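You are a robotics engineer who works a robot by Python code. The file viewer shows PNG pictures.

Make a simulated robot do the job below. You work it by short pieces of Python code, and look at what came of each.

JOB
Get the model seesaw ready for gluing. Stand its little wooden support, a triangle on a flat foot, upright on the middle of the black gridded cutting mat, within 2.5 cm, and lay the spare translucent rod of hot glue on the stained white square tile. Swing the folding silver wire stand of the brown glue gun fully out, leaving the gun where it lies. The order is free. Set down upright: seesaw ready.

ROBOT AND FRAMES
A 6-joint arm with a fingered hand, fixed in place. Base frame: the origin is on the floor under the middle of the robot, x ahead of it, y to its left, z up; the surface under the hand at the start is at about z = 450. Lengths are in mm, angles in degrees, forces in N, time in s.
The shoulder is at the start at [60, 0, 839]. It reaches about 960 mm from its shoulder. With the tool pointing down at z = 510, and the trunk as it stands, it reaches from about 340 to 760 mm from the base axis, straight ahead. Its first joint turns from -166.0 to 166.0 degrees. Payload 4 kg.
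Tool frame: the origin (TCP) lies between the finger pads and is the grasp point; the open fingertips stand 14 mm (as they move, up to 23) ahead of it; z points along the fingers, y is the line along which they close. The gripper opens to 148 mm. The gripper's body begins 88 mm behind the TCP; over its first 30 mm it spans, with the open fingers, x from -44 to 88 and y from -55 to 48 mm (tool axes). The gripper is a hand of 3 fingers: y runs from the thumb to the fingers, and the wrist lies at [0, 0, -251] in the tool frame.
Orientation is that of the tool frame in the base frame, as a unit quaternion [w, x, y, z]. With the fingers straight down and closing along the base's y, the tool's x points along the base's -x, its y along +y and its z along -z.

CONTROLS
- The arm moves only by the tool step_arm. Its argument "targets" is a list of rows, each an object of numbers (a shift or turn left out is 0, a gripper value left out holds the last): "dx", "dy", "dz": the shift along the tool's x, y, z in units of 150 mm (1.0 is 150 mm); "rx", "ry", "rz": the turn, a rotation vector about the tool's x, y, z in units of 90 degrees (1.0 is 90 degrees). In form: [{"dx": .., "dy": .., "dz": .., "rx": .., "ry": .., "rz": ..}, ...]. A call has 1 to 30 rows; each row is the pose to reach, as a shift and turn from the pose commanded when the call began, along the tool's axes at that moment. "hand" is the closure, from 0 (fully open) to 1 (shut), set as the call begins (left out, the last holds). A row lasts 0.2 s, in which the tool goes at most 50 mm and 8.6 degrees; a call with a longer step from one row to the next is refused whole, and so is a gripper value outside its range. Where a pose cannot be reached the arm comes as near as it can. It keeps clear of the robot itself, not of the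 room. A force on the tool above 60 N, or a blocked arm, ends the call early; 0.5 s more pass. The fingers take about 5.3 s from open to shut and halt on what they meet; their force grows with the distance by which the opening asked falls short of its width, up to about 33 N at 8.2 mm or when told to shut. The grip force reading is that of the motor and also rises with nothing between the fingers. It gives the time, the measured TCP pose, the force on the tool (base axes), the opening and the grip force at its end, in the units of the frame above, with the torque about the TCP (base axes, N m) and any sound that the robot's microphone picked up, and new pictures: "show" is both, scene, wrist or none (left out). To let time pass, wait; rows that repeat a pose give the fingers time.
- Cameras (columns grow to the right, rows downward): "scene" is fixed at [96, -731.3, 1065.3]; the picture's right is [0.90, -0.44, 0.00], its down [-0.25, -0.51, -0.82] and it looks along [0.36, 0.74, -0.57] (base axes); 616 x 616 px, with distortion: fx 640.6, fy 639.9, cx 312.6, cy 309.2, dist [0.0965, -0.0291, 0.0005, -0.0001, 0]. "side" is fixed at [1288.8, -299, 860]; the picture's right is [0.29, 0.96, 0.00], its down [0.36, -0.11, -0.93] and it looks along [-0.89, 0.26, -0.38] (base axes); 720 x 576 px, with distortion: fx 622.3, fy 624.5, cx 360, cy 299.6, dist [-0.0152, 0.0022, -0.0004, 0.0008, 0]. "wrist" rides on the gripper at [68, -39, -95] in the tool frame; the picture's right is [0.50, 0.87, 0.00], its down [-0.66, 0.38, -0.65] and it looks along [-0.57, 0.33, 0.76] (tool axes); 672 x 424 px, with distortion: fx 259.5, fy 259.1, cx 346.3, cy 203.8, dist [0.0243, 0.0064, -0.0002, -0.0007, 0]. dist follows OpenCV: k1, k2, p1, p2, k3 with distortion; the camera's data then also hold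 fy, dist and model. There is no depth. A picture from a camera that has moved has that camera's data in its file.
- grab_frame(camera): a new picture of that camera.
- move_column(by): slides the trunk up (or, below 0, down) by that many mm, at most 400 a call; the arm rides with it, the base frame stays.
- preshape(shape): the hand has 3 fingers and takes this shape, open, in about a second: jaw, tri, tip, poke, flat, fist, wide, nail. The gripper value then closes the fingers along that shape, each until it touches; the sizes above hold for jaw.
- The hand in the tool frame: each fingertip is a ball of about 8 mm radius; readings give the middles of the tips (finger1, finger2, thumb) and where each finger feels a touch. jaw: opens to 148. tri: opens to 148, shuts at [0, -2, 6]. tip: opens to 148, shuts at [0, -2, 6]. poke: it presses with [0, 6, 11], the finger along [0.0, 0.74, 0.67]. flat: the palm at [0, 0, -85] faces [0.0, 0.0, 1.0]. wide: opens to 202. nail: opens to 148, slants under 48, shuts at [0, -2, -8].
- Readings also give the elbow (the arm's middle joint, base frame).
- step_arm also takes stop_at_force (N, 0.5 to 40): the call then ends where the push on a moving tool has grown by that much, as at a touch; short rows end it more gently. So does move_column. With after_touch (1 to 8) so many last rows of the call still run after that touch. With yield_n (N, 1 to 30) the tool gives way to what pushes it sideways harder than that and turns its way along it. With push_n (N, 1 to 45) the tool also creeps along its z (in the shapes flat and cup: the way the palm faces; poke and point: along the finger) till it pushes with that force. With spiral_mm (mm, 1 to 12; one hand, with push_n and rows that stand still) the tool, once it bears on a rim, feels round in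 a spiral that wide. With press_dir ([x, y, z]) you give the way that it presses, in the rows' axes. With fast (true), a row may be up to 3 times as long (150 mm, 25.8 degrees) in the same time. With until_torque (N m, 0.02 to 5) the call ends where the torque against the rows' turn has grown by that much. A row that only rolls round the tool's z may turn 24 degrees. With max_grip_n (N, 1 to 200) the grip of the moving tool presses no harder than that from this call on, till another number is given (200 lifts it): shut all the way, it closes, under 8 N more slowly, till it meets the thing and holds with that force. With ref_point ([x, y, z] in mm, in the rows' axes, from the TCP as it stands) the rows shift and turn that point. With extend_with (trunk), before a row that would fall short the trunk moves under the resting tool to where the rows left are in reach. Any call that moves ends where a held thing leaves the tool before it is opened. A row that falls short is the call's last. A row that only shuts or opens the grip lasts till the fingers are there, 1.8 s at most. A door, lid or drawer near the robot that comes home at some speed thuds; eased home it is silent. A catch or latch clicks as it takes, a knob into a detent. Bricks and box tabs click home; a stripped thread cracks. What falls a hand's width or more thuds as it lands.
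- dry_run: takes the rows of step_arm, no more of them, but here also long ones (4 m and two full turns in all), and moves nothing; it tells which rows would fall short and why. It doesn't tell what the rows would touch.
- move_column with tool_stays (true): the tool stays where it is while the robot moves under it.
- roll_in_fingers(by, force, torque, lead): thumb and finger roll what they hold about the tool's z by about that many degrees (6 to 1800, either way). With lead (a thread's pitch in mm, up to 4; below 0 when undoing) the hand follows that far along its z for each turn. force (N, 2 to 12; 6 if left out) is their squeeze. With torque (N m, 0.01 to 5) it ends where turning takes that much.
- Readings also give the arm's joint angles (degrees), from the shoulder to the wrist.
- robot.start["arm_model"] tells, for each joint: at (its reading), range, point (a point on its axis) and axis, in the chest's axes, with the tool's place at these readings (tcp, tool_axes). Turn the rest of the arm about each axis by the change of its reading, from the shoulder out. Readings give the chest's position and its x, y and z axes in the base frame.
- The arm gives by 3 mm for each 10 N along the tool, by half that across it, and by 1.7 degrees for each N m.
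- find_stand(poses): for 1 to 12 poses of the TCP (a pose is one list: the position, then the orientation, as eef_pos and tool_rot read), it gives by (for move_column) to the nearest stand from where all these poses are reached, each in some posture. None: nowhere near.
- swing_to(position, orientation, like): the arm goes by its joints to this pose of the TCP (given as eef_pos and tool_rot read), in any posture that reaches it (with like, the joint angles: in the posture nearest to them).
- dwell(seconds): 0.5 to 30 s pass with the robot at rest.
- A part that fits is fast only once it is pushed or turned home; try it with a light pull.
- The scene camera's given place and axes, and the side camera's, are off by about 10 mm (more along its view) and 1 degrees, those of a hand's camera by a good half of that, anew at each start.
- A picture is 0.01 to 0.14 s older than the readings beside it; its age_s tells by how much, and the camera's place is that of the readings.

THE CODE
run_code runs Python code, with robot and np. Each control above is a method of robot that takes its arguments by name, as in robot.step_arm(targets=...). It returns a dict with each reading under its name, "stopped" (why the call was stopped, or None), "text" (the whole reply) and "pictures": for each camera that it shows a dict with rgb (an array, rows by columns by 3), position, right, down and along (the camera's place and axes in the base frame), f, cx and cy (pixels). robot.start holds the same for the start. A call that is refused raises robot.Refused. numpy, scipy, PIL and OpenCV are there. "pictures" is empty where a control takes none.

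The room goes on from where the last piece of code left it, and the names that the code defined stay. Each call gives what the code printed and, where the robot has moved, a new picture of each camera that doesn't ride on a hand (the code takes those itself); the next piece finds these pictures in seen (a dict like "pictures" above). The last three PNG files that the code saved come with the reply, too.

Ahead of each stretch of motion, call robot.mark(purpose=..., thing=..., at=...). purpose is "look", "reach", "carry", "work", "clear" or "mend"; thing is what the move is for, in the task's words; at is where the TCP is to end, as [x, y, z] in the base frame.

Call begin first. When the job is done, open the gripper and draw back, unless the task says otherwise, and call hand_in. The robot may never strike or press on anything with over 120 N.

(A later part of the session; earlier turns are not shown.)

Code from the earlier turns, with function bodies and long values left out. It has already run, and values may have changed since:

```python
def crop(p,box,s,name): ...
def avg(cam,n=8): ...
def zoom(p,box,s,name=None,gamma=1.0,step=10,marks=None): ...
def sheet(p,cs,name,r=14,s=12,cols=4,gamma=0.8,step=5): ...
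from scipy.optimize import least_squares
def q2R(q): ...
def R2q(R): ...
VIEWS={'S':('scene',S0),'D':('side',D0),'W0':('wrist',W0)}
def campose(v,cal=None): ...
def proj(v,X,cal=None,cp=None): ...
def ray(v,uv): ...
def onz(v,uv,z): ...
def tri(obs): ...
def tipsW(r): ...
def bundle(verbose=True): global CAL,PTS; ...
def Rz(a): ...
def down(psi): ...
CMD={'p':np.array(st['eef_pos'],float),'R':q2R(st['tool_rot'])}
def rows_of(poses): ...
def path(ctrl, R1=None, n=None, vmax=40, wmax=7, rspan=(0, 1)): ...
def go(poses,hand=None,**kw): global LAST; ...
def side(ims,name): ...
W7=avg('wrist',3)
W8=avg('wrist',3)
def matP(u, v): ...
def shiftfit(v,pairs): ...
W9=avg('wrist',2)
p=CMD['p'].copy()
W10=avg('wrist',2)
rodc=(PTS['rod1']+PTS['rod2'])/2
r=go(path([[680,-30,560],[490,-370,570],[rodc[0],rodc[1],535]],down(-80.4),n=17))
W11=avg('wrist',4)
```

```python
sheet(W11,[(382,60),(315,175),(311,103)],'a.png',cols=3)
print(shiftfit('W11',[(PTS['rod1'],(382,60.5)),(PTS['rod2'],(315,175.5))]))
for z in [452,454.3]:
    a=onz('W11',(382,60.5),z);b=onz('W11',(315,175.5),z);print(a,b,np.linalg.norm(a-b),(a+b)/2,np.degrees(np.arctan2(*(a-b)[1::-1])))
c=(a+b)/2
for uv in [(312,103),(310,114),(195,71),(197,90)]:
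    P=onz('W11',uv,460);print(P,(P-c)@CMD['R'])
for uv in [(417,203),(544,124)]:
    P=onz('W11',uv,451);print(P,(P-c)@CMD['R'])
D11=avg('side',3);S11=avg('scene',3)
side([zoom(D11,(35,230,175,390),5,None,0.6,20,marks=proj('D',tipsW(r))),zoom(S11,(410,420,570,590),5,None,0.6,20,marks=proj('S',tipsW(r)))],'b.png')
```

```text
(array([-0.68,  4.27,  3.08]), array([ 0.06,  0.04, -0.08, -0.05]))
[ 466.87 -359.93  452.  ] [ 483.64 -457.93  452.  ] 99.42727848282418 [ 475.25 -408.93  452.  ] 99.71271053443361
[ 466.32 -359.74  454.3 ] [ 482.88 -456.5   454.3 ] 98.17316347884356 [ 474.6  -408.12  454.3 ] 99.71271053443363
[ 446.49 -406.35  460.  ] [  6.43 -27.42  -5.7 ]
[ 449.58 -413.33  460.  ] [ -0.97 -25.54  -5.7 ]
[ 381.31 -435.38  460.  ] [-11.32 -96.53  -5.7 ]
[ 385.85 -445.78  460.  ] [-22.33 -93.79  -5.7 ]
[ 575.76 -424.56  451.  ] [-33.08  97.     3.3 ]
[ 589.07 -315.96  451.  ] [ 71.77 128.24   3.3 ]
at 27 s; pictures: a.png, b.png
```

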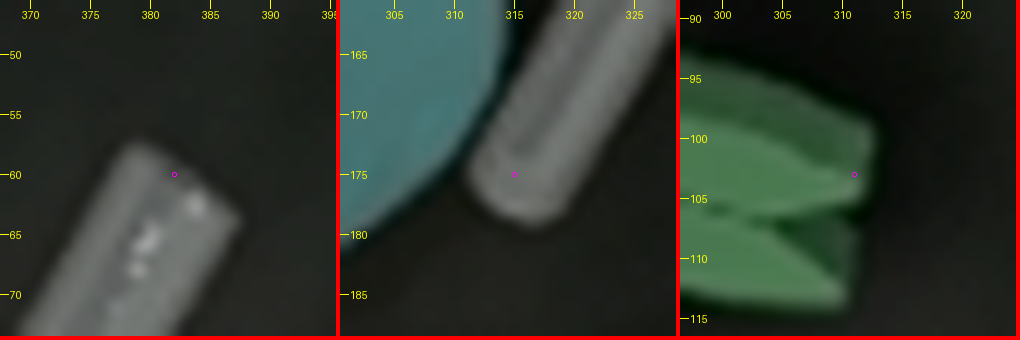

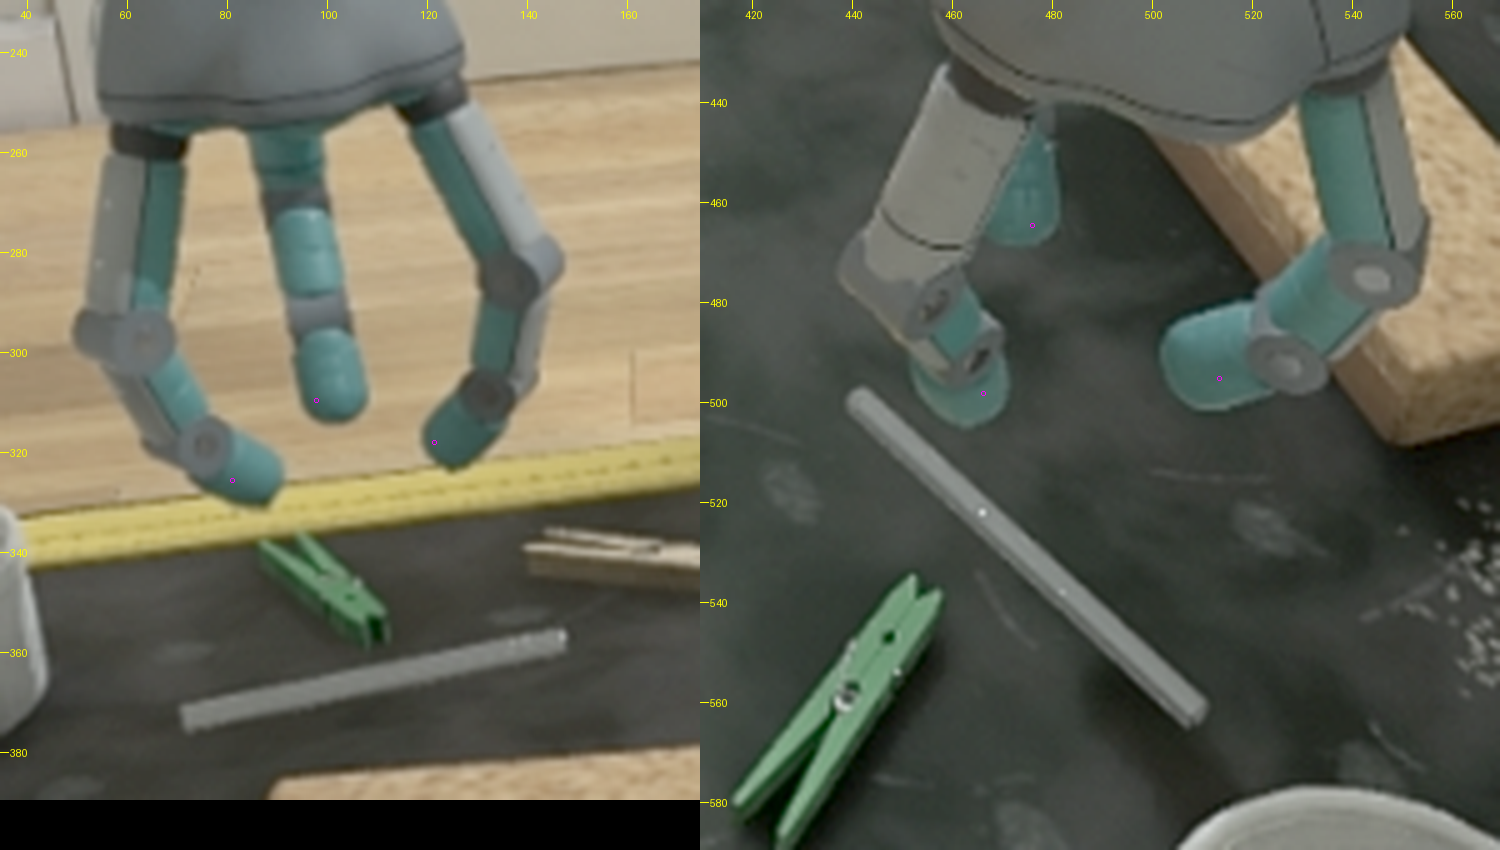

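```python
print([(onz('S',uv,460)-rodc)@CMD['R'] for uv in [(397,519),(408,518)]])
gp=np.array([475.3,-409,0])+22*CMD['R'][:,0]+3*CMD['R'][:,1]
robot.mark(purpose='reach',thing='spare rod of hot glue',at=[gp[0],gp[1],452])
r=robot.preshape(shape='nail');print(r['text'])
r=go(path([[gp[0],gp[1],520],[gp[0],gp[1],476]],down(-80.3),n=22),hand=0.865)
W12=avg('wrist',3);VIEWS['W12']=('wrist',W12);zoom(W12,(170,50,510,300),4,'a.png',0.8,20,marks=proj('W12',tipsW(r)))
D11=avg('side',3);S11=avg('scene',3)
side([zoom(D11,(55,270,195,400),5,None,0.6,20),zoom(S11,(390,430,550,590),5,None,0.6,20)],'b.png')
```

```text
[array([ 54.89, -64.72,  -5.7 ]), array([ 48.8, -53.6,  -5.7])]
clock: 27.6
eef_pos: [475.7, -407.0, 532.9]
tool_rot: [0.0, 0.644, 0.765, 0.003]
ft_force: [0.2, -0.1, 1.2]
moment: [-0.01, 0.0, -0.03]
grip_width: 140.4
grasp_force: 0.0
shape: nail
fingertips: [[69.9, 40.2, 5.7], [-69.7, 40.8, 5.7], [0.0, -81.9, 5.2]]
joint angles: [44.4, 59.5, 0.0, 81.9, -11.3, 44.9, -66.3]
elbow: [313.5, -249.3, 1005.1]
trunk travel left (down, up): [-270.0, 320.0]
chest position: [-0.6, 0.2, 837.8]
chest axes: [[1.0, 0.0, -0.0005], [0.0, 1.0, 0.0006], [0.0005, -0.0006, 1.0]]
clock: 34.9
eef_pos: [474.9, -387.6, 474.7]
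tool_rot: [0.0, 0.644, 0.765, 0.003]
ft_force: [-0.2, -1.2, 0.5]
moment: [0.05, 0.01, 0.02]
grip_width: 19.4
grasp_force: 0.1
shape: nail
fingertips: [[14.5, 8.8, -9.1], [-15.2, 9.5, -9.4], [0.6, -18.3, -8.1]]
joint angles: [43.1, 64.8, 0.0, 83.3, -9.0, 37.1, -63.0]
elbow: [328.9, -254.4, 971.8]
joints allow a turn about the tool's z of: [230.0, -110.0]
trunk travel left (down, up): [-270.0, 320.0]
chest position: [-0.6, 0.3, 837.8]
chest axes: [[1.0, 0.0, -0.0005], [0.0, 1.0, 0.0005], [0.0005, -0.0005, 1.0]]
cmd [ 474.59 -386.81  476.  ] tips [[481.1, -371.9, 483.9], [486.8, -401.0, 484.1], [456.7, -390.2, 482.7]]
at 35 s; pictures: scene, side, a.png, b.png
```

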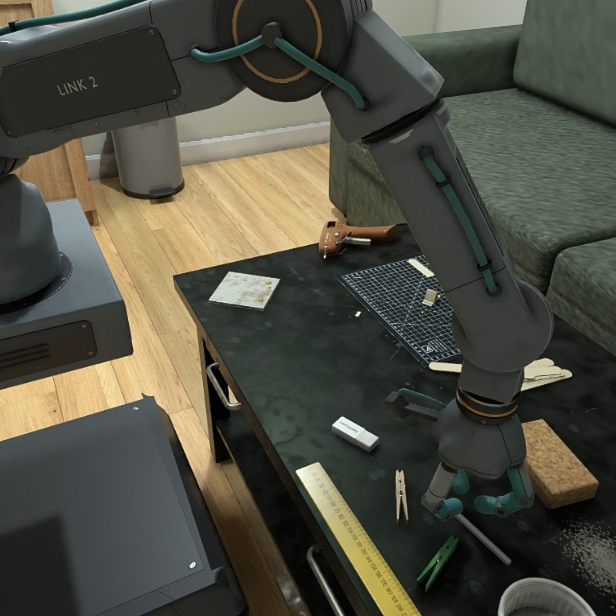

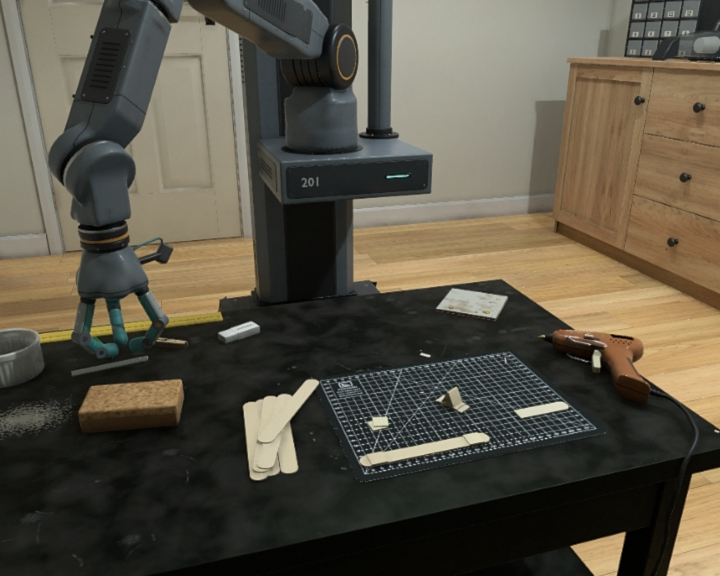

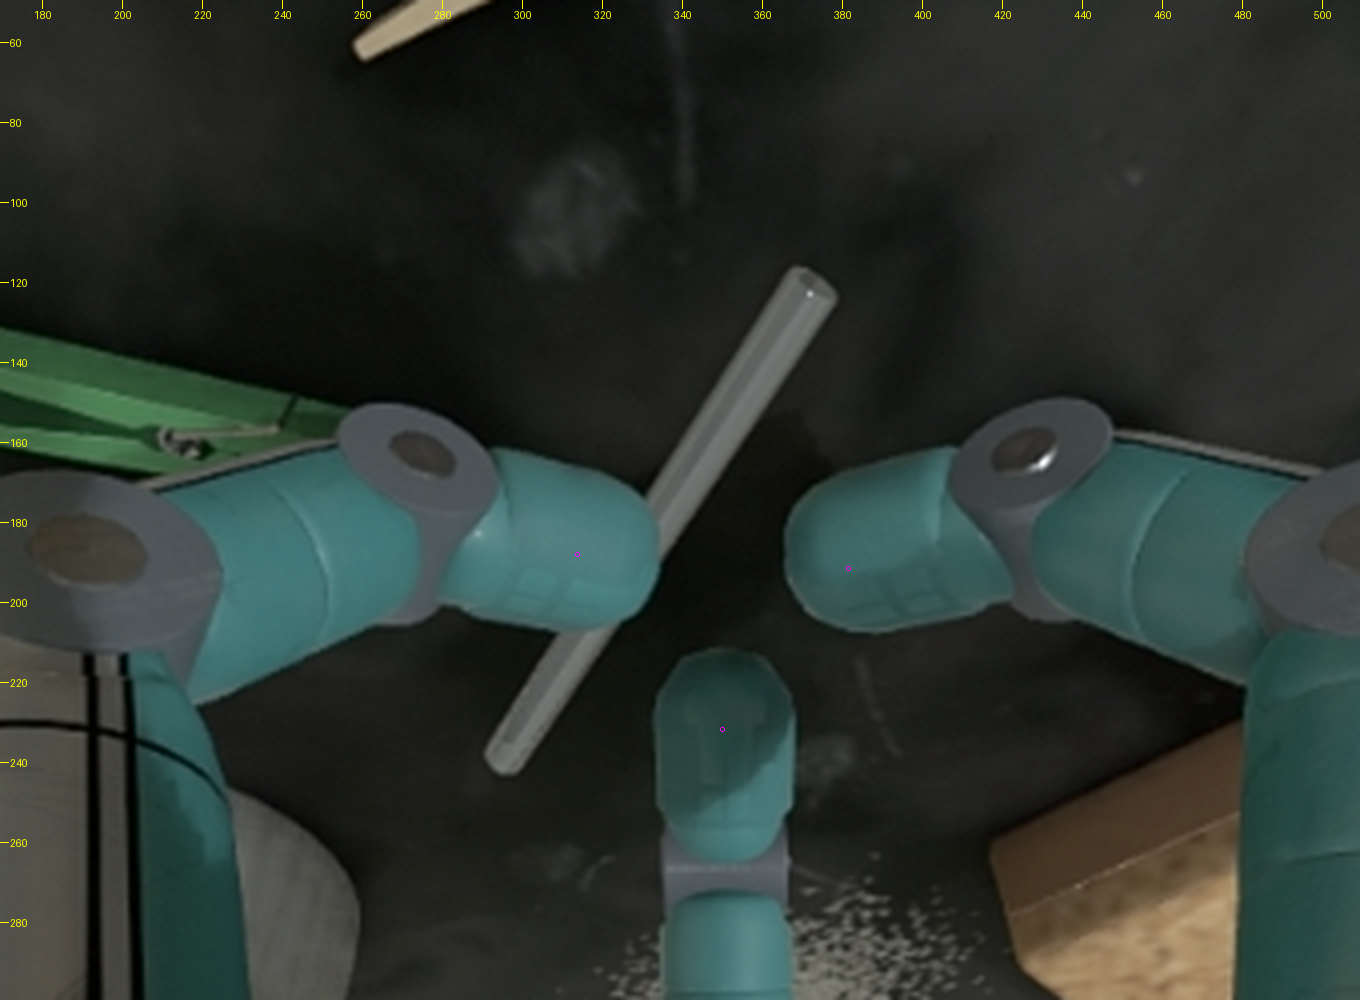

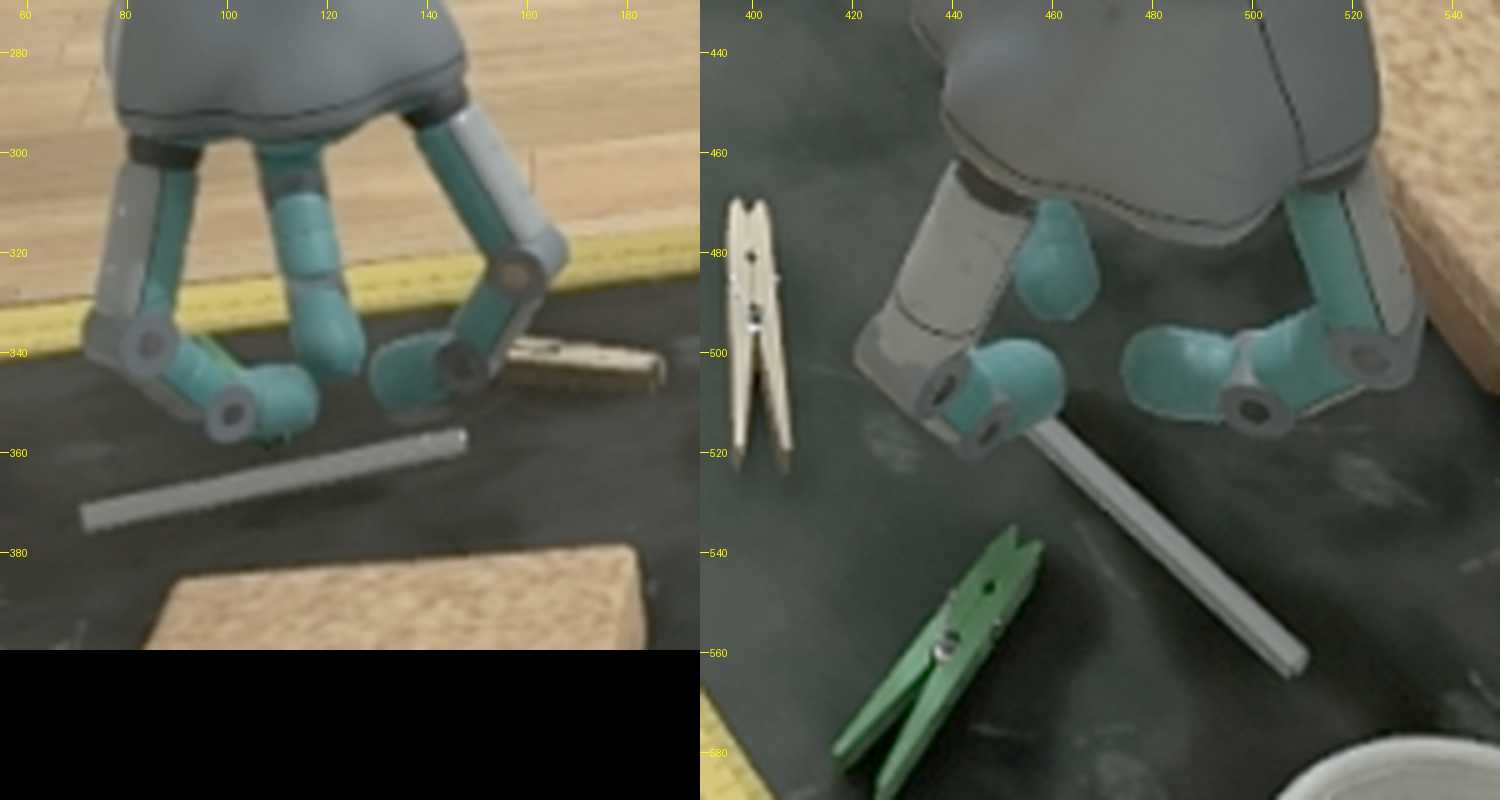

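```python
e1=(372.7,120.7);e2=(296,238.5)
print(tri({'W11':(382.5,61),'W12':e1}),tri({'W11':(315,175.5),'W12':e2}))
print(shiftfit('W12',[(PTS['rod1'],e1),(PTS['rod2'],e2)]))
def toTool(X,r): return (np.array(X)-np.array(r['eef_pos']))@q2R(r['tool_rot'])
for z in [450,451.5,453,454.5]:
    a=onz('W12',e1,z);b=onz('W12',e2,z);print(z,np.linalg.norm(a-b),toTool(a,r),toTool(b,r))
```

```text
(array([ 469.16, -360.43,  444.91]), array([ 0.26,  0.05, -0.2 , -0.04])) (array([ 485.02, -459.73,  448.92]), array([ 0.42,  0.13, -0.35, -0.11]))
(array([-0.7 ,  3.01,  3.03]), array([ 0.21,  0.14, -0.3 , -0.2 ]))
450 100.97303185826887 [29.32 -2.59 24.8 ] [-71.65  -2.5   24.41]
451.5 99.76856623163565 [29.8  -3.04 23.3 ] [-69.97  -2.96  22.92]
453 98.56410060500238 [30.28 -3.5  21.8 ] [-68.28  -3.41  21.42]
454.5 97.35963497836916 [30.76 -3.95 20.3 ] [-66.6   -3.87  19.93]
at 35 s; pictures: none, as the robot has not moved
```

```python
p=CMD['p']+0.9*CMD['R'][:,1]
r=go([([p[0],p[1],z],CMD['R']) for z in [472,467,462,457,453.5,451.5,450,448.8,447.8,446.8,445.8,444.8]],stop_at_force=3)
W13=avg('wrist',3);VIEWS['W13']=('wrist',W13);zoom(W13,(220,100,480,300),5,'a.png',0.8,20,marks=proj('W13',tipsW(r)))
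```

```text
clock: 37.5
eef_pos: [476.5, -389.1, 450.7]
tool_rot: [0.0, 0.644, 0.765, 0.003]
ft_force: [-0.3, -0.3, 1.5]
moment: [0.04, 0.04, 0.02]
grip_width: 19.6
grasp_force: 0.1
shape: nail
fingertips: [[15.1, 9.5, -7.6], [-14.3, 9.2, -7.6], [0.6, -18.3, -8.1]]
touch: [[15.7, 9.4, -0.3], [-14.5, 9.0, -0.5], [0.3, -18.1, -0.3]]
joint angles: [43.1, 68.1, 0.0, 81.1, -8.7, 35.7, -62.6]
elbow: [337.3, -257.8, 950.2]
joints allow a turn about the tool's z of: [230.0, -110.0]
trunk travel left (down, up): [-270.0, 320.0]
chest position: [-0.6, 0.3, 837.8]
chest axes: [[1.0, 0.0, -0.0005], [0.0, 1.0, 0.0005], [0.0005, -0.0005, 1.0]]
stopped in row 10: the force on the tool changed by as much as was asked; the commanded pose now lies on the row's line, as far along as the tool got
cmd [ 476.5 -389.1  450.7] tips [[483.3, -372.6, 458.4], [488.0, -401.7, 458.3], [458.3, -391.7, 458.7]]
at 37 s; pictures: scene, side, a.png
```

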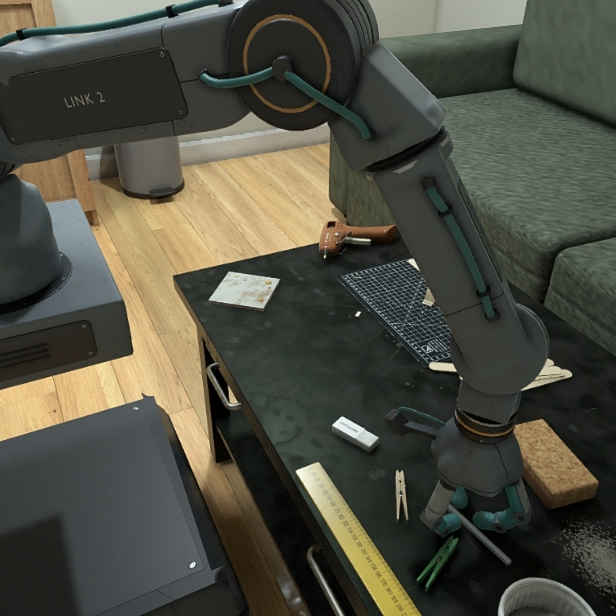

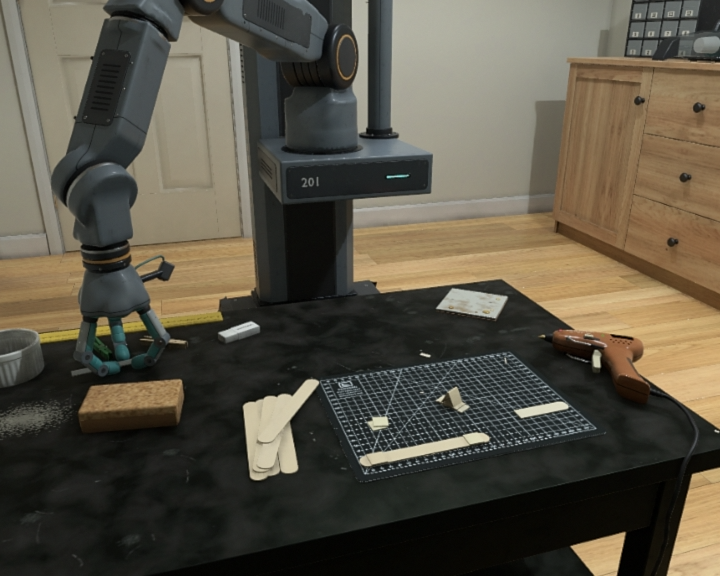

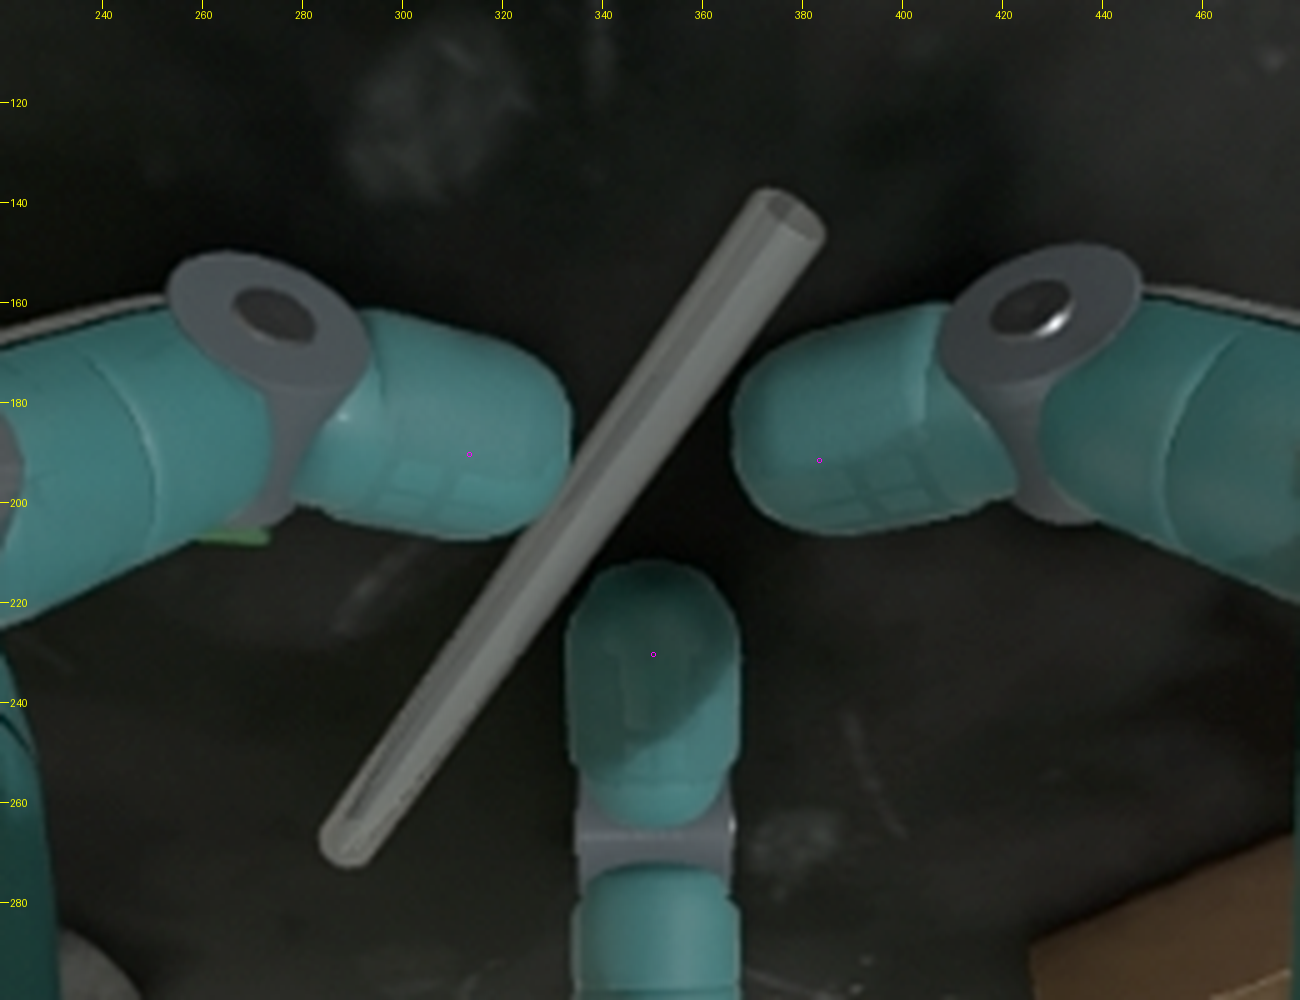

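```python
R13=r
r=go([(CMD['p'].copy(),CMD['R'])]*5,hand=1.0,max_grip_n=5,push_n=3)
A=zoom(avg('wrist',1),(260,120,440,290),4,None,0.8,20)
robot.mark(purpose='carry',thing='spare rod of hot glue',at=[422,190,456])
p=CMD['p'].copy()
if r['grasp_force']>2:
    r=go([(p+[0,0,dz],CMD['R']) for dz in [4,12,20]])
side([A,zoom(avg('wrist',1),(260,120,440,290),4,None,0.8,20)],'a.png')
side([zoom(avg('side',2),(55,270,195,400),5,None,0.6,20),zoom(avg('scene',2),(390,430,550,590),5,None,0.6,20)],'b.png')
```

```text
clock: 39.4
eef_pos: [477.4, -388.6, 450.0]
tool_rot: [0.0, 0.644, 0.765, 0.003]
ft_force: [0.2, -0.8, 2.1]
mean force: [0.67, -0.16, 2.6]
moment: [0.0, 0.02, 0.02]
grip_width: 6.0
grasp_force: 4.8
shape: nail
fingertips: [[7.3, 5.4, -8.3], [-7.0, 4.5, -7.5], [0.2, -12.3, -7.6]]
touch: [[3.8, 1.9, -3.9], [-3.6, 1.3, -3.9], [-0.3, -8.2, -5.0]]
joint angles: [43.2, 68.1, 0.0, 81.2, -8.7, 35.6, -62.6]
elbow: [335.1, -257.9, 950.2]
joints allow a turn about the tool's z of: [230.0, -110.0]
trunk travel left (down, up): [-270.0, 320.0]
chest position: [-0.6, 0.3, 837.8]
chest axes: [[1.0, 0.0, -0.0004], [0.0, 1.0, 0.0005], [0.0004, -0.0005, 1.0]]
cmd [ 477.4 -388.6  450. ] tips [[481.4, -380.5, 458.4], [483.0, -394.8, 457.5], [465.2, -390.5, 457.5]]
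clock: 40.5
eef_pos: [477.0, -388.2, 468.6]
tool_rot: [0.0, 0.644, 0.765, 0.003]
ft_force: [-0.8, -0.6, -0.3]
moment: [-0.02, 0.01, -0.01]
grip_width: 5.7
grasp_force: 5.0
shape: nail
fingertips: [[7.3, 5.4, -8.3], [-7.0, 4.5, -7.5], [0.2, -12.3, -7.6]]
touch: [[2.9, 1.5, -5.0], [-2.9, 1.9, -4.1], [-0.3, -7.7, -5.2]]
joint angles: [43.1, 65.8, 0.0, 82.5, -9.0, 36.9, -62.9]
elbow: [332.4, -253.5, 966.9]
joints allow a turn about the tool's z of: [230.0, -110.0]
trunk travel left (down, up): [-270.0, 320.0]
chest position: [-0.6, 0.3, 837.8]
chest axes: [[1.0, 0.0, -0.0005], [0.0, 1.0, 0.0005], [0.0005, -0.0005, 1.0]]
cmd [ 477.4 -388.6  470. ] tips [[481.0, -380.1, 477.0], [482.6, -394.4, 476.1], [464.8, -390.1, 476.1]]
at 40 s; pictures: scene, side, a.png, b.png
```

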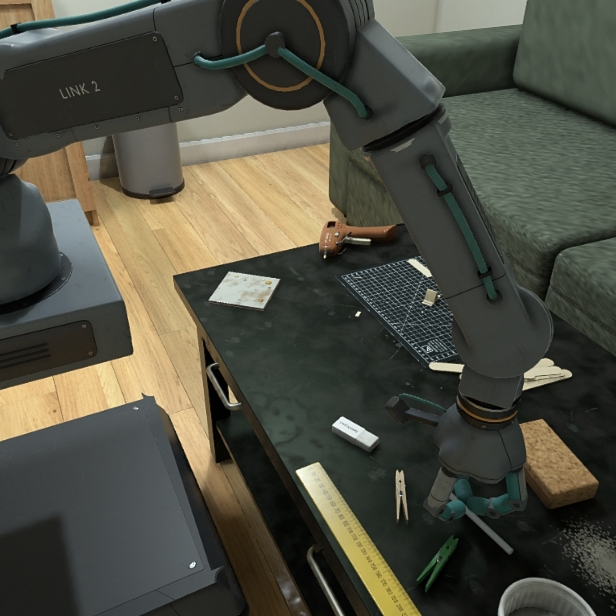

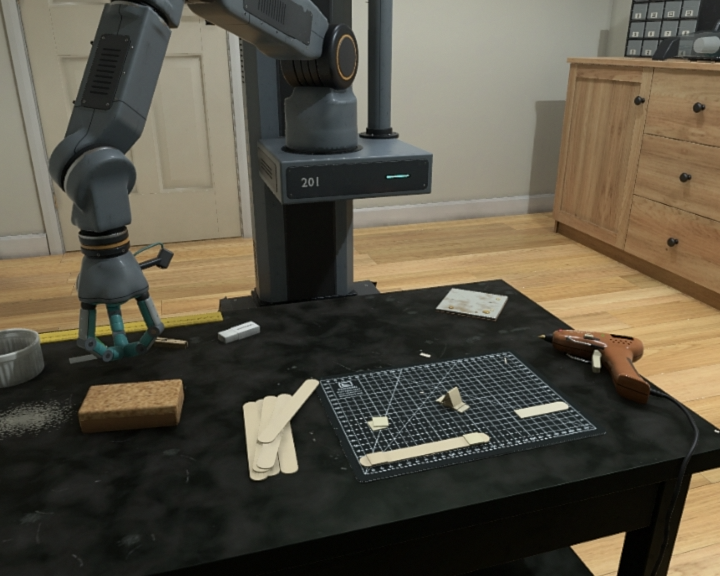

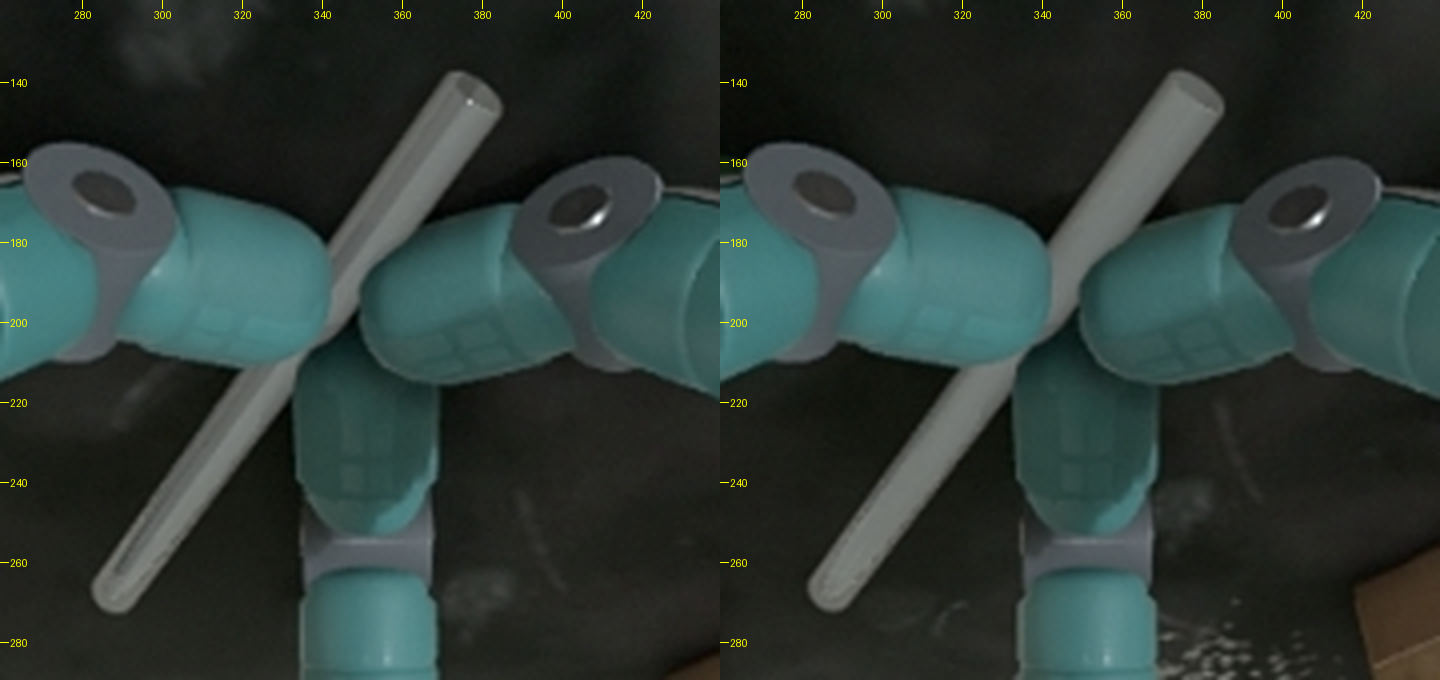

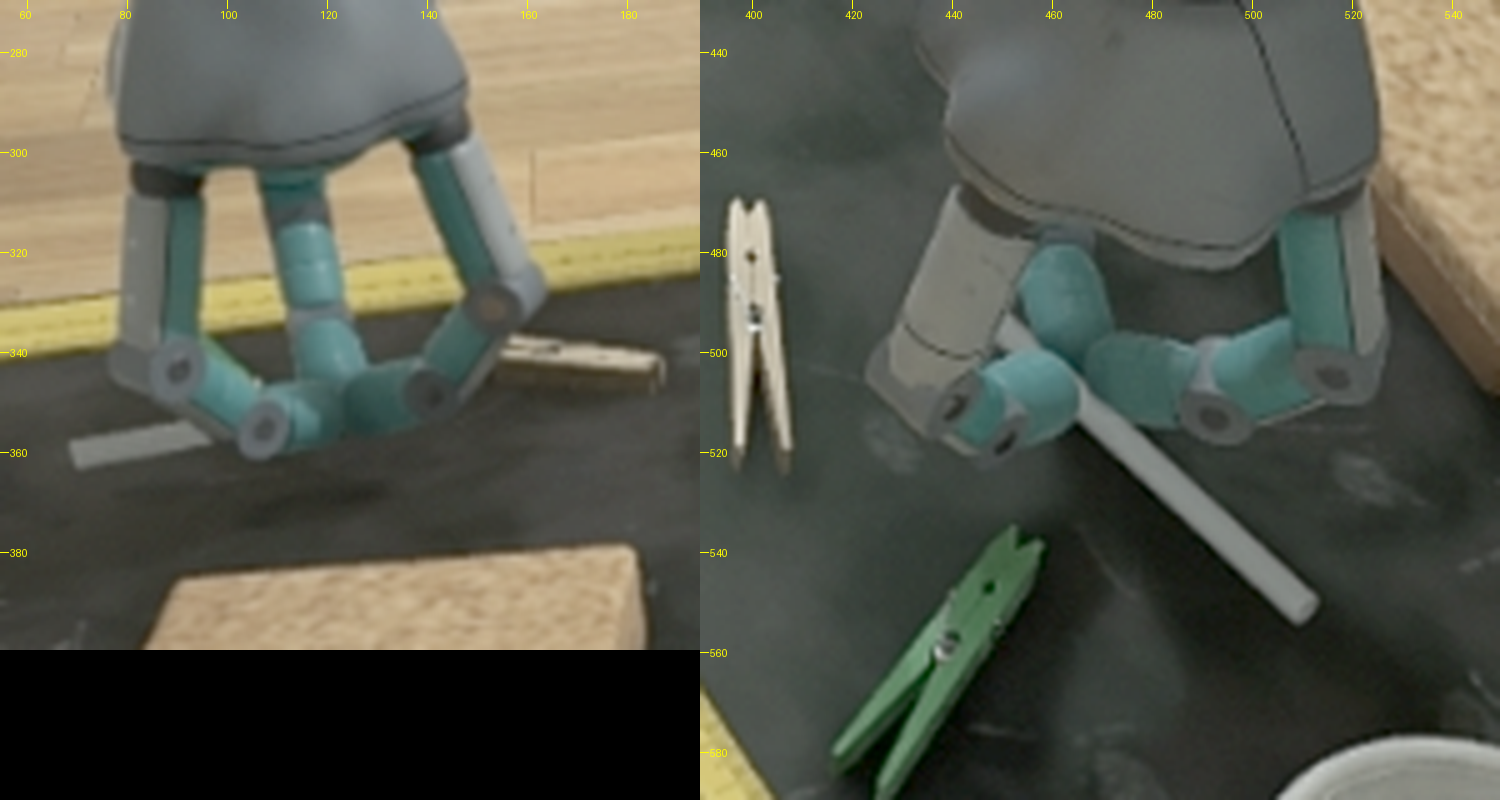

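```python
print('drop3',onz('S',(260.2,299.7),456))
Rt=down(-85.4)
tp=np.array([416.5,168.5,0])+20*Rt[:,0]+3*Rt[:,1];print(tp)
ps=path([[477,-380,515],[tp[0],tp[1]-10,520],[tp[0],tp[1],468]],Rt,n=22)
d=robot.dry_run(targets=rows_of(ps+[([tp[0],tp[1],452],Rt)]));print(d['text'])
if 'every row is in reach' in d['text']:
    robot.mark(purpose='carry',thing='spare rod of hot glue',at=[tp[0],tp[1],456])
    r=go(ps)
    W14=avg('wrist',3);VIEWS['W14']=('wrist',W14);R14=r
    zoom(W14,(0,0,672,424),2,'a.png',0.9,50,marks=[proj('W14',PTS[n]) for n in PTS])
```

```text
drop3 [433.67 125.07 456.  ]
[417.89 188.68   0.  ]
every row is in reach
fingertips at the last pose, as now bent (base frame): [[421.0, 196.0, 457.0], [422.0, 182.0, 457.0], [404.0, 188.0, 457.0]]
clock: 45.4
eef_pos: [416.3, 187.6, 465.4]
tool_rot: [-0.001, 0.677, 0.736, -0.001]
ft_force: [0.3, -0.7, -0.1]
moment: [0.0, 0.01, -0.02]
grip_width: 5.7
grasp_force: 4.8
shape: nail
fingertips: [[7.3, 5.4, -8.3], [-7.0, 4.5, -7.5], [0.2, -12.3, -7.6]]
touch: [[3.0, 2.1, -4.4], [-3.1, 1.6, -3.2], [0.3, -7.7, -5.0]]
joint angles: [-27.7, 56.2, 0.0, 120.2, 1.4, 4.2, 19.6]
elbow: [368.9, 162.8, 1027.2]
joints allow a turn about the tool's z of: [160.0, -200.0]
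trunk travel left (down, up): [-270.0, 320.0]
chest position: [0.6, 1.3, 839.5]
chest axes: [[1.0, 0.0, -0.0005], [0.0, 1.0, -0.0009], [0.0005, 0.0009, 1.0]]
cmd [417.89 188.68 468.  ] tips [[421.1, 195.3, 473.7], [421.4, 181.0, 472.9], [404.0, 186.8, 473.0]]
at 45 s; pictures: scene, side, a.png
```

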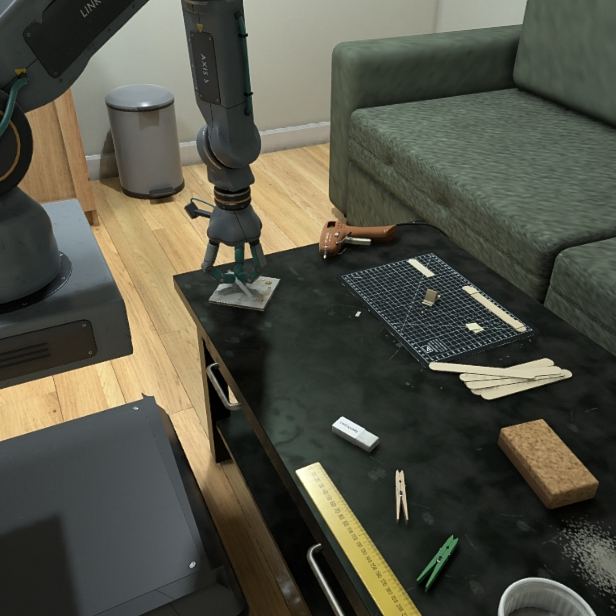

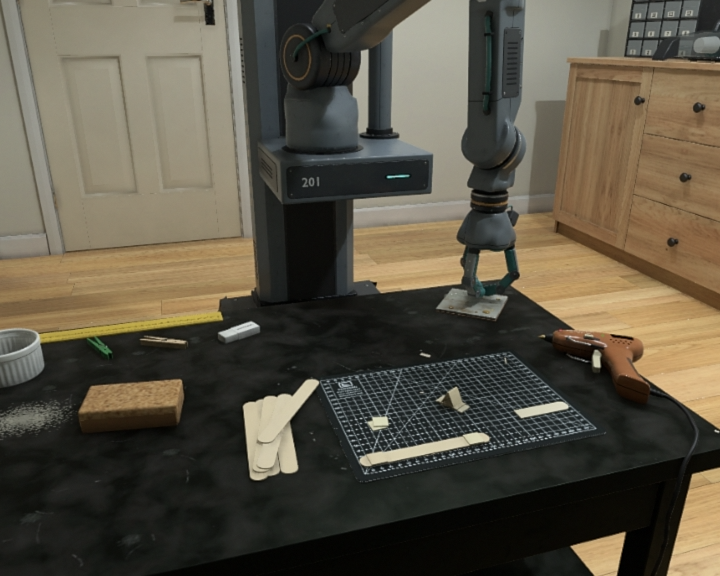

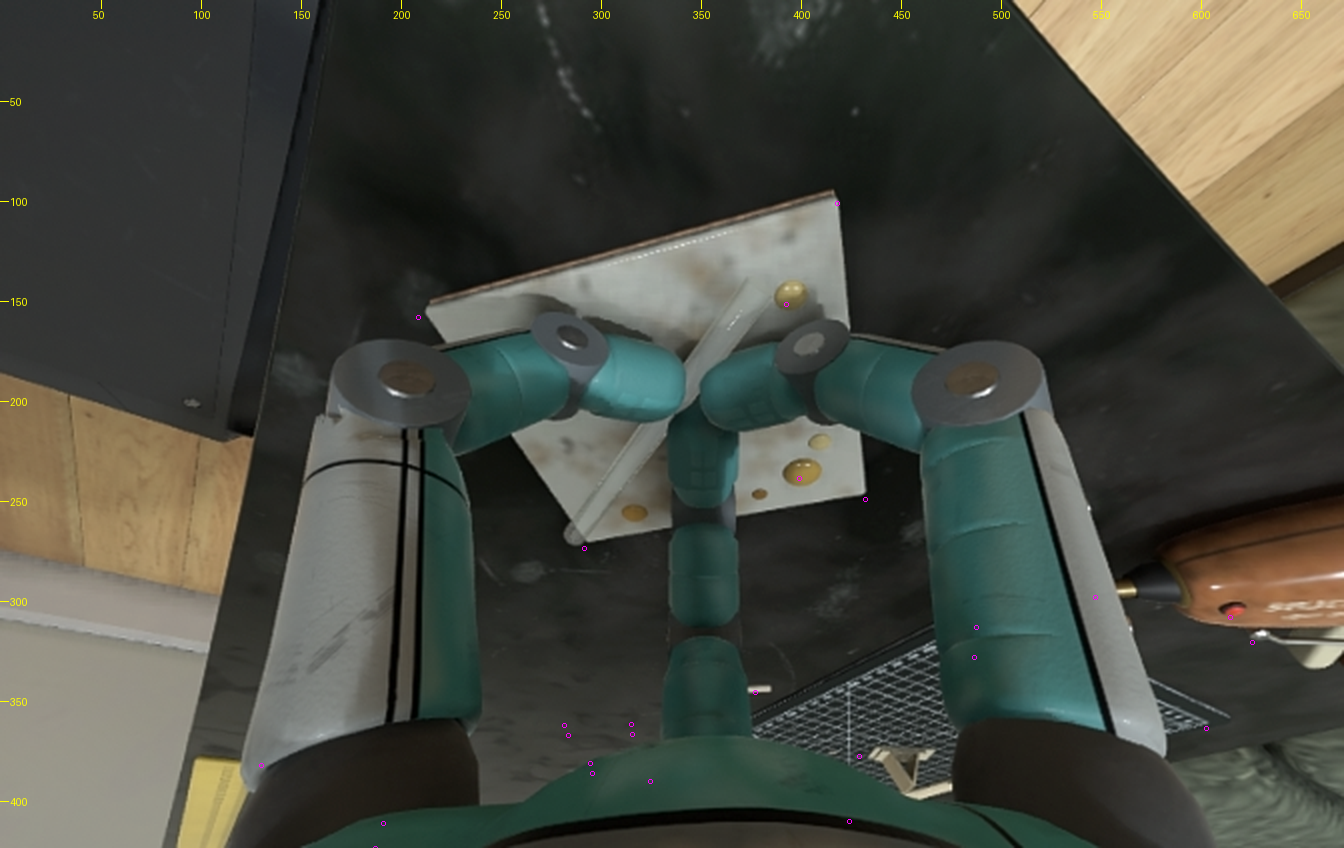

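```python
p=CMD['p']+[1.5,0,0]
r=go([([p[0],p[1],z],CMD['R']) for z in [465,462.5,460.5,459,457.8,456.8,455.8,454.8,453.8,452.8,451.8]],stop_at_force=2)
W15=avg('wrist',3);VIEWS['W15']=('wrist',W15);R15=r
A=zoom(W15,(190,80,460,300),3,None,1.0,20)
if r['stopped'] and 'force' in r['stopped']:
    p=CMD['p'].copy()
    robot.mark(purpose='clear',thing='spare rod of hot glue',at=[p[0],p[1],p[2]+60])
    r=go([(p+[0,0,dz],CMD['R']) for dz in [0,0,0,0.5,1,4,12,26,42,54,60]],hand=0.83)
W16=avg('wrist',3);VIEWS['W16']=('wrist',W16);R16=r
A.save('a.png');zoom(W16,(0,0,672,424),2,'b.png',0.9,50,marks=[proj('W16',PTS[n]) for n in PTS])
```

```text
clock: 47.2
eef_pos: [419.4, 189.5, 456.6]
tool_rot: [-0.001, 0.677, 0.736, -0.001]
ft_force: [0.6, -0.7, 0.6]
moment: [-0.02, -0.03, -0.01]
grip_width: 5.8
grasp_force: 4.7
shape: nail
fingertips: [[7.3, 5.4, -8.3], [-7.0, 4.5, -7.5], [0.2, -12.3, -7.6]]
touch: [[2.7, 2.0, -3.6], [-2.5, 0.7, -2.7], [0.5, -7.8, -5.5]]
joint angles: [-27.7, 57.7, 0.0, 119.2, 1.9, 3.7, 19.4]
elbow: [374.1, 164.1, 1019.1]
joints allow a turn about the tool's z of: [160.0, -210.0]
trunk travel left (down, up): [-270.0, 320.0]
chest position: [0.6, 1.3, 839.4]
chest axes: [[1.0, 0.0, -0.0005], [0.0, 1.0, -0.0009], [0.0005, 0.0009, 1.0]]
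stopped in row 7: the force on the tool changed by as much as was asked; the commanded pose now lies on the row's line, as far along as the tool got
cmd [419.4 189.5 456.6] tips [[424.2, 197.2, 464.9], [424.5, 182.9, 464.1], [407.1, 188.7, 464.2]]
clock: 50.6
eef_pos: [418.1, 190.3, 515.8]
tool_rot: [-0.001, 0.677, 0.736, 0.0]
ft_force: [0.2, -0.3, -0.8]
moment: [-0.02, 0.02, 0.0]
grip_width: 24.7
grasp_force: 0.1
shape: nail
fingertips: [[18.1, 10.5, -7.9], [-18.3, 10.1, -8.5], [-0.6, -20.3, -7.9]]
joint angles: [-27.8, 48.6, 0.0, 122.3, -1.7, 10.5, 19.7]
elbow: [345.8, 148.8, 1070.8]
joints allow a turn about the tool's z of: [150.0, -190.0]
trunk travel left (down, up): [-270.0, 320.0]
chest position: [0.6, 1.3, 839.5]
chest axes: [[1.0, 0.0, -0.0005], [0.0, 1.0, -0.0009], [0.0005, 0.0009, 1.0]]
cmd [419.4 189.5 516.6] tips [[427.1, 209.2, 523.7], [429.7, 172.9, 524.3], [397.9, 188.0, 523.7]]
at 51 s; pictures: scene, side, a.png, b.png
```

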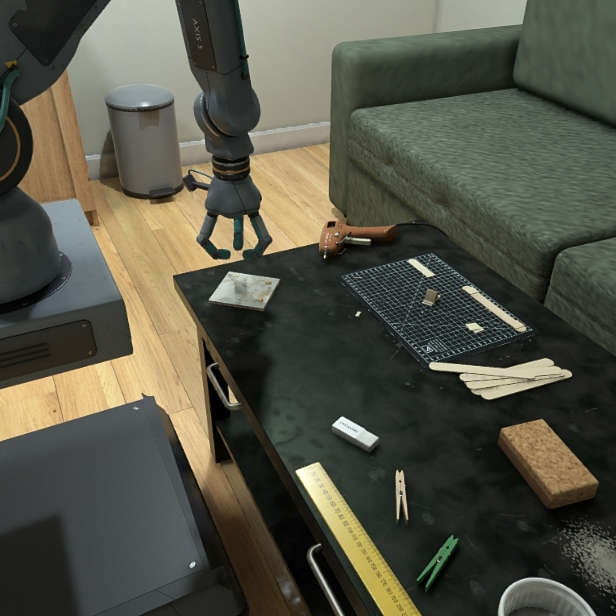

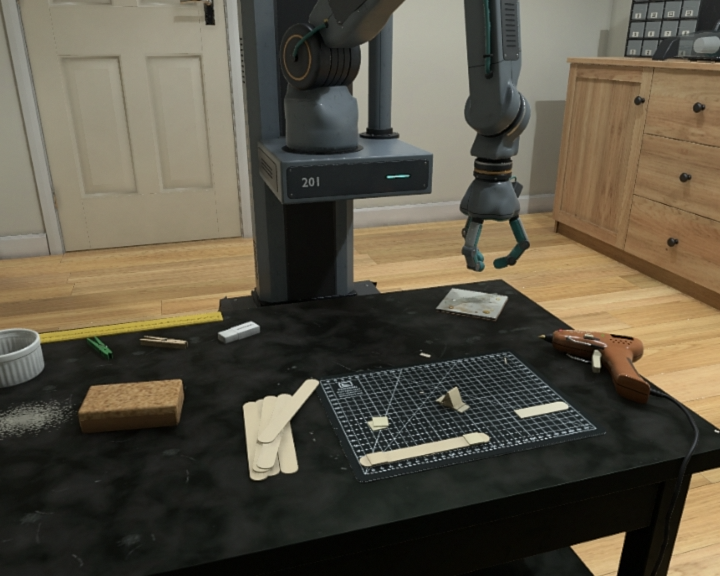

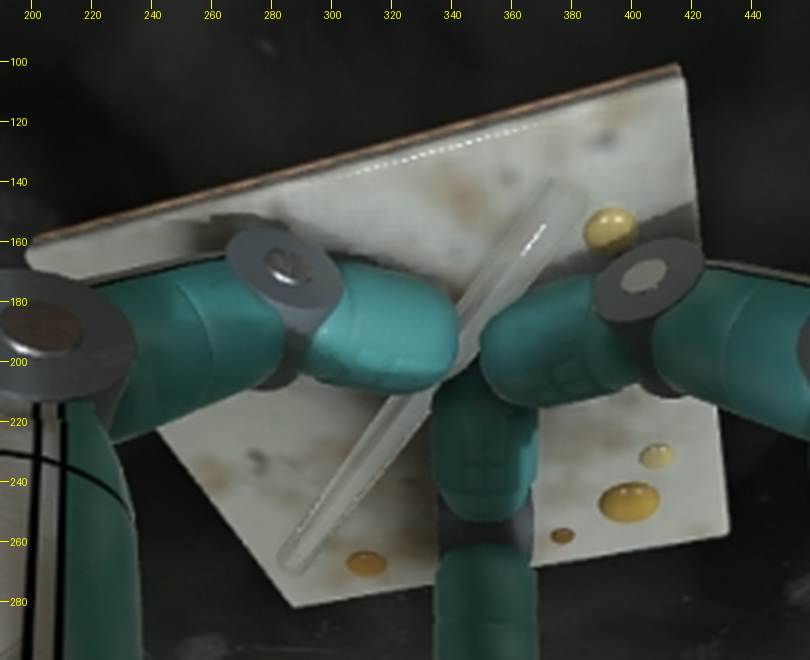

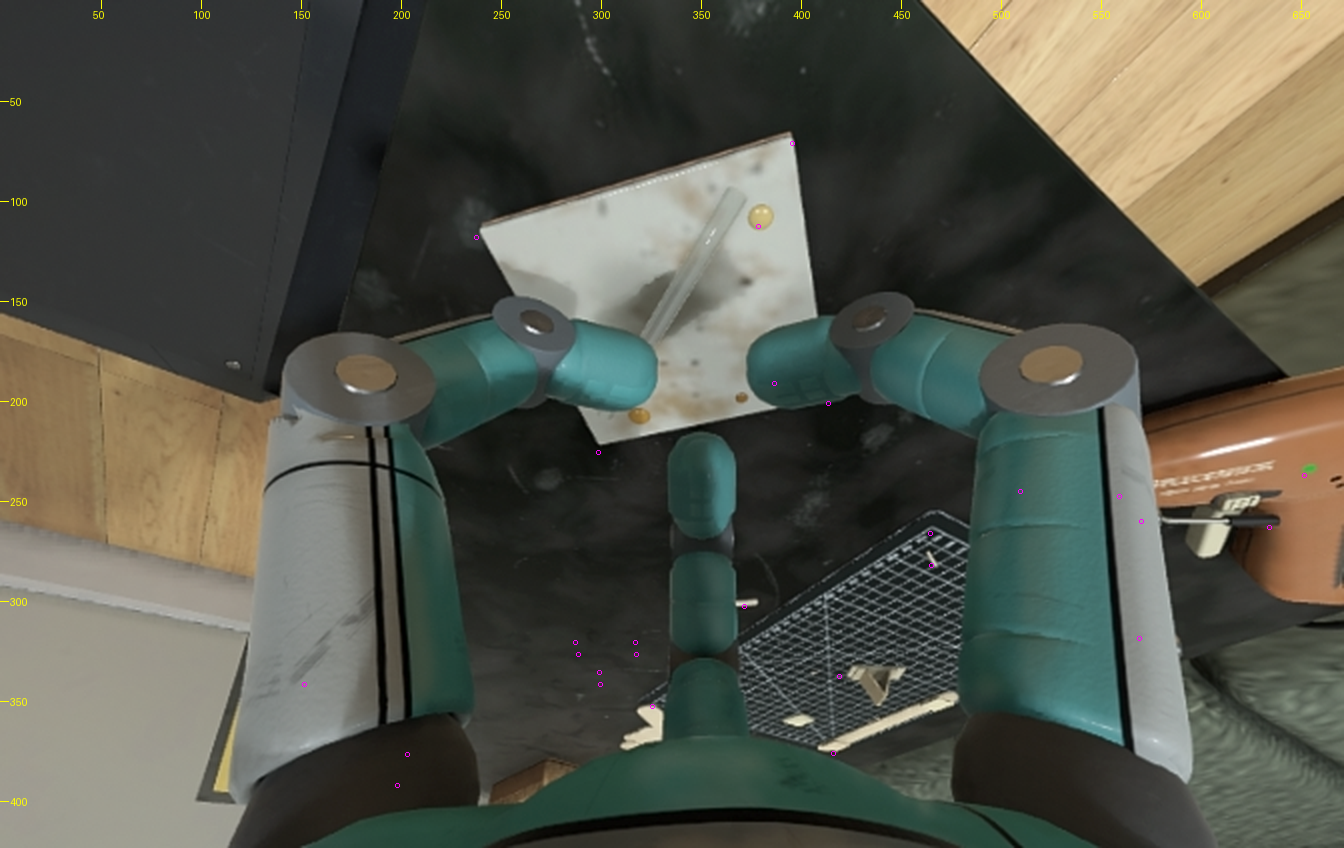

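```python
sheet(W14,[(417,98),(212,155),(432,245),(394,147),(400,235),(616,304),(630,317),(603,361)],'a.png',r=12,s=12)
sheet(W16,[(396,68),(239,114),(298,221),(380,108),(466,263),(654,234),(637,260),(465,279)],'b.png',r=12,s=12)
sheet(W10,[(72,114),(598,162),(283,277),(298,118),(322,88)],'c.png',r=12,s=10,cols=5)
```

```text
at 51 s; pictures: a.png, b.png, c.png
```

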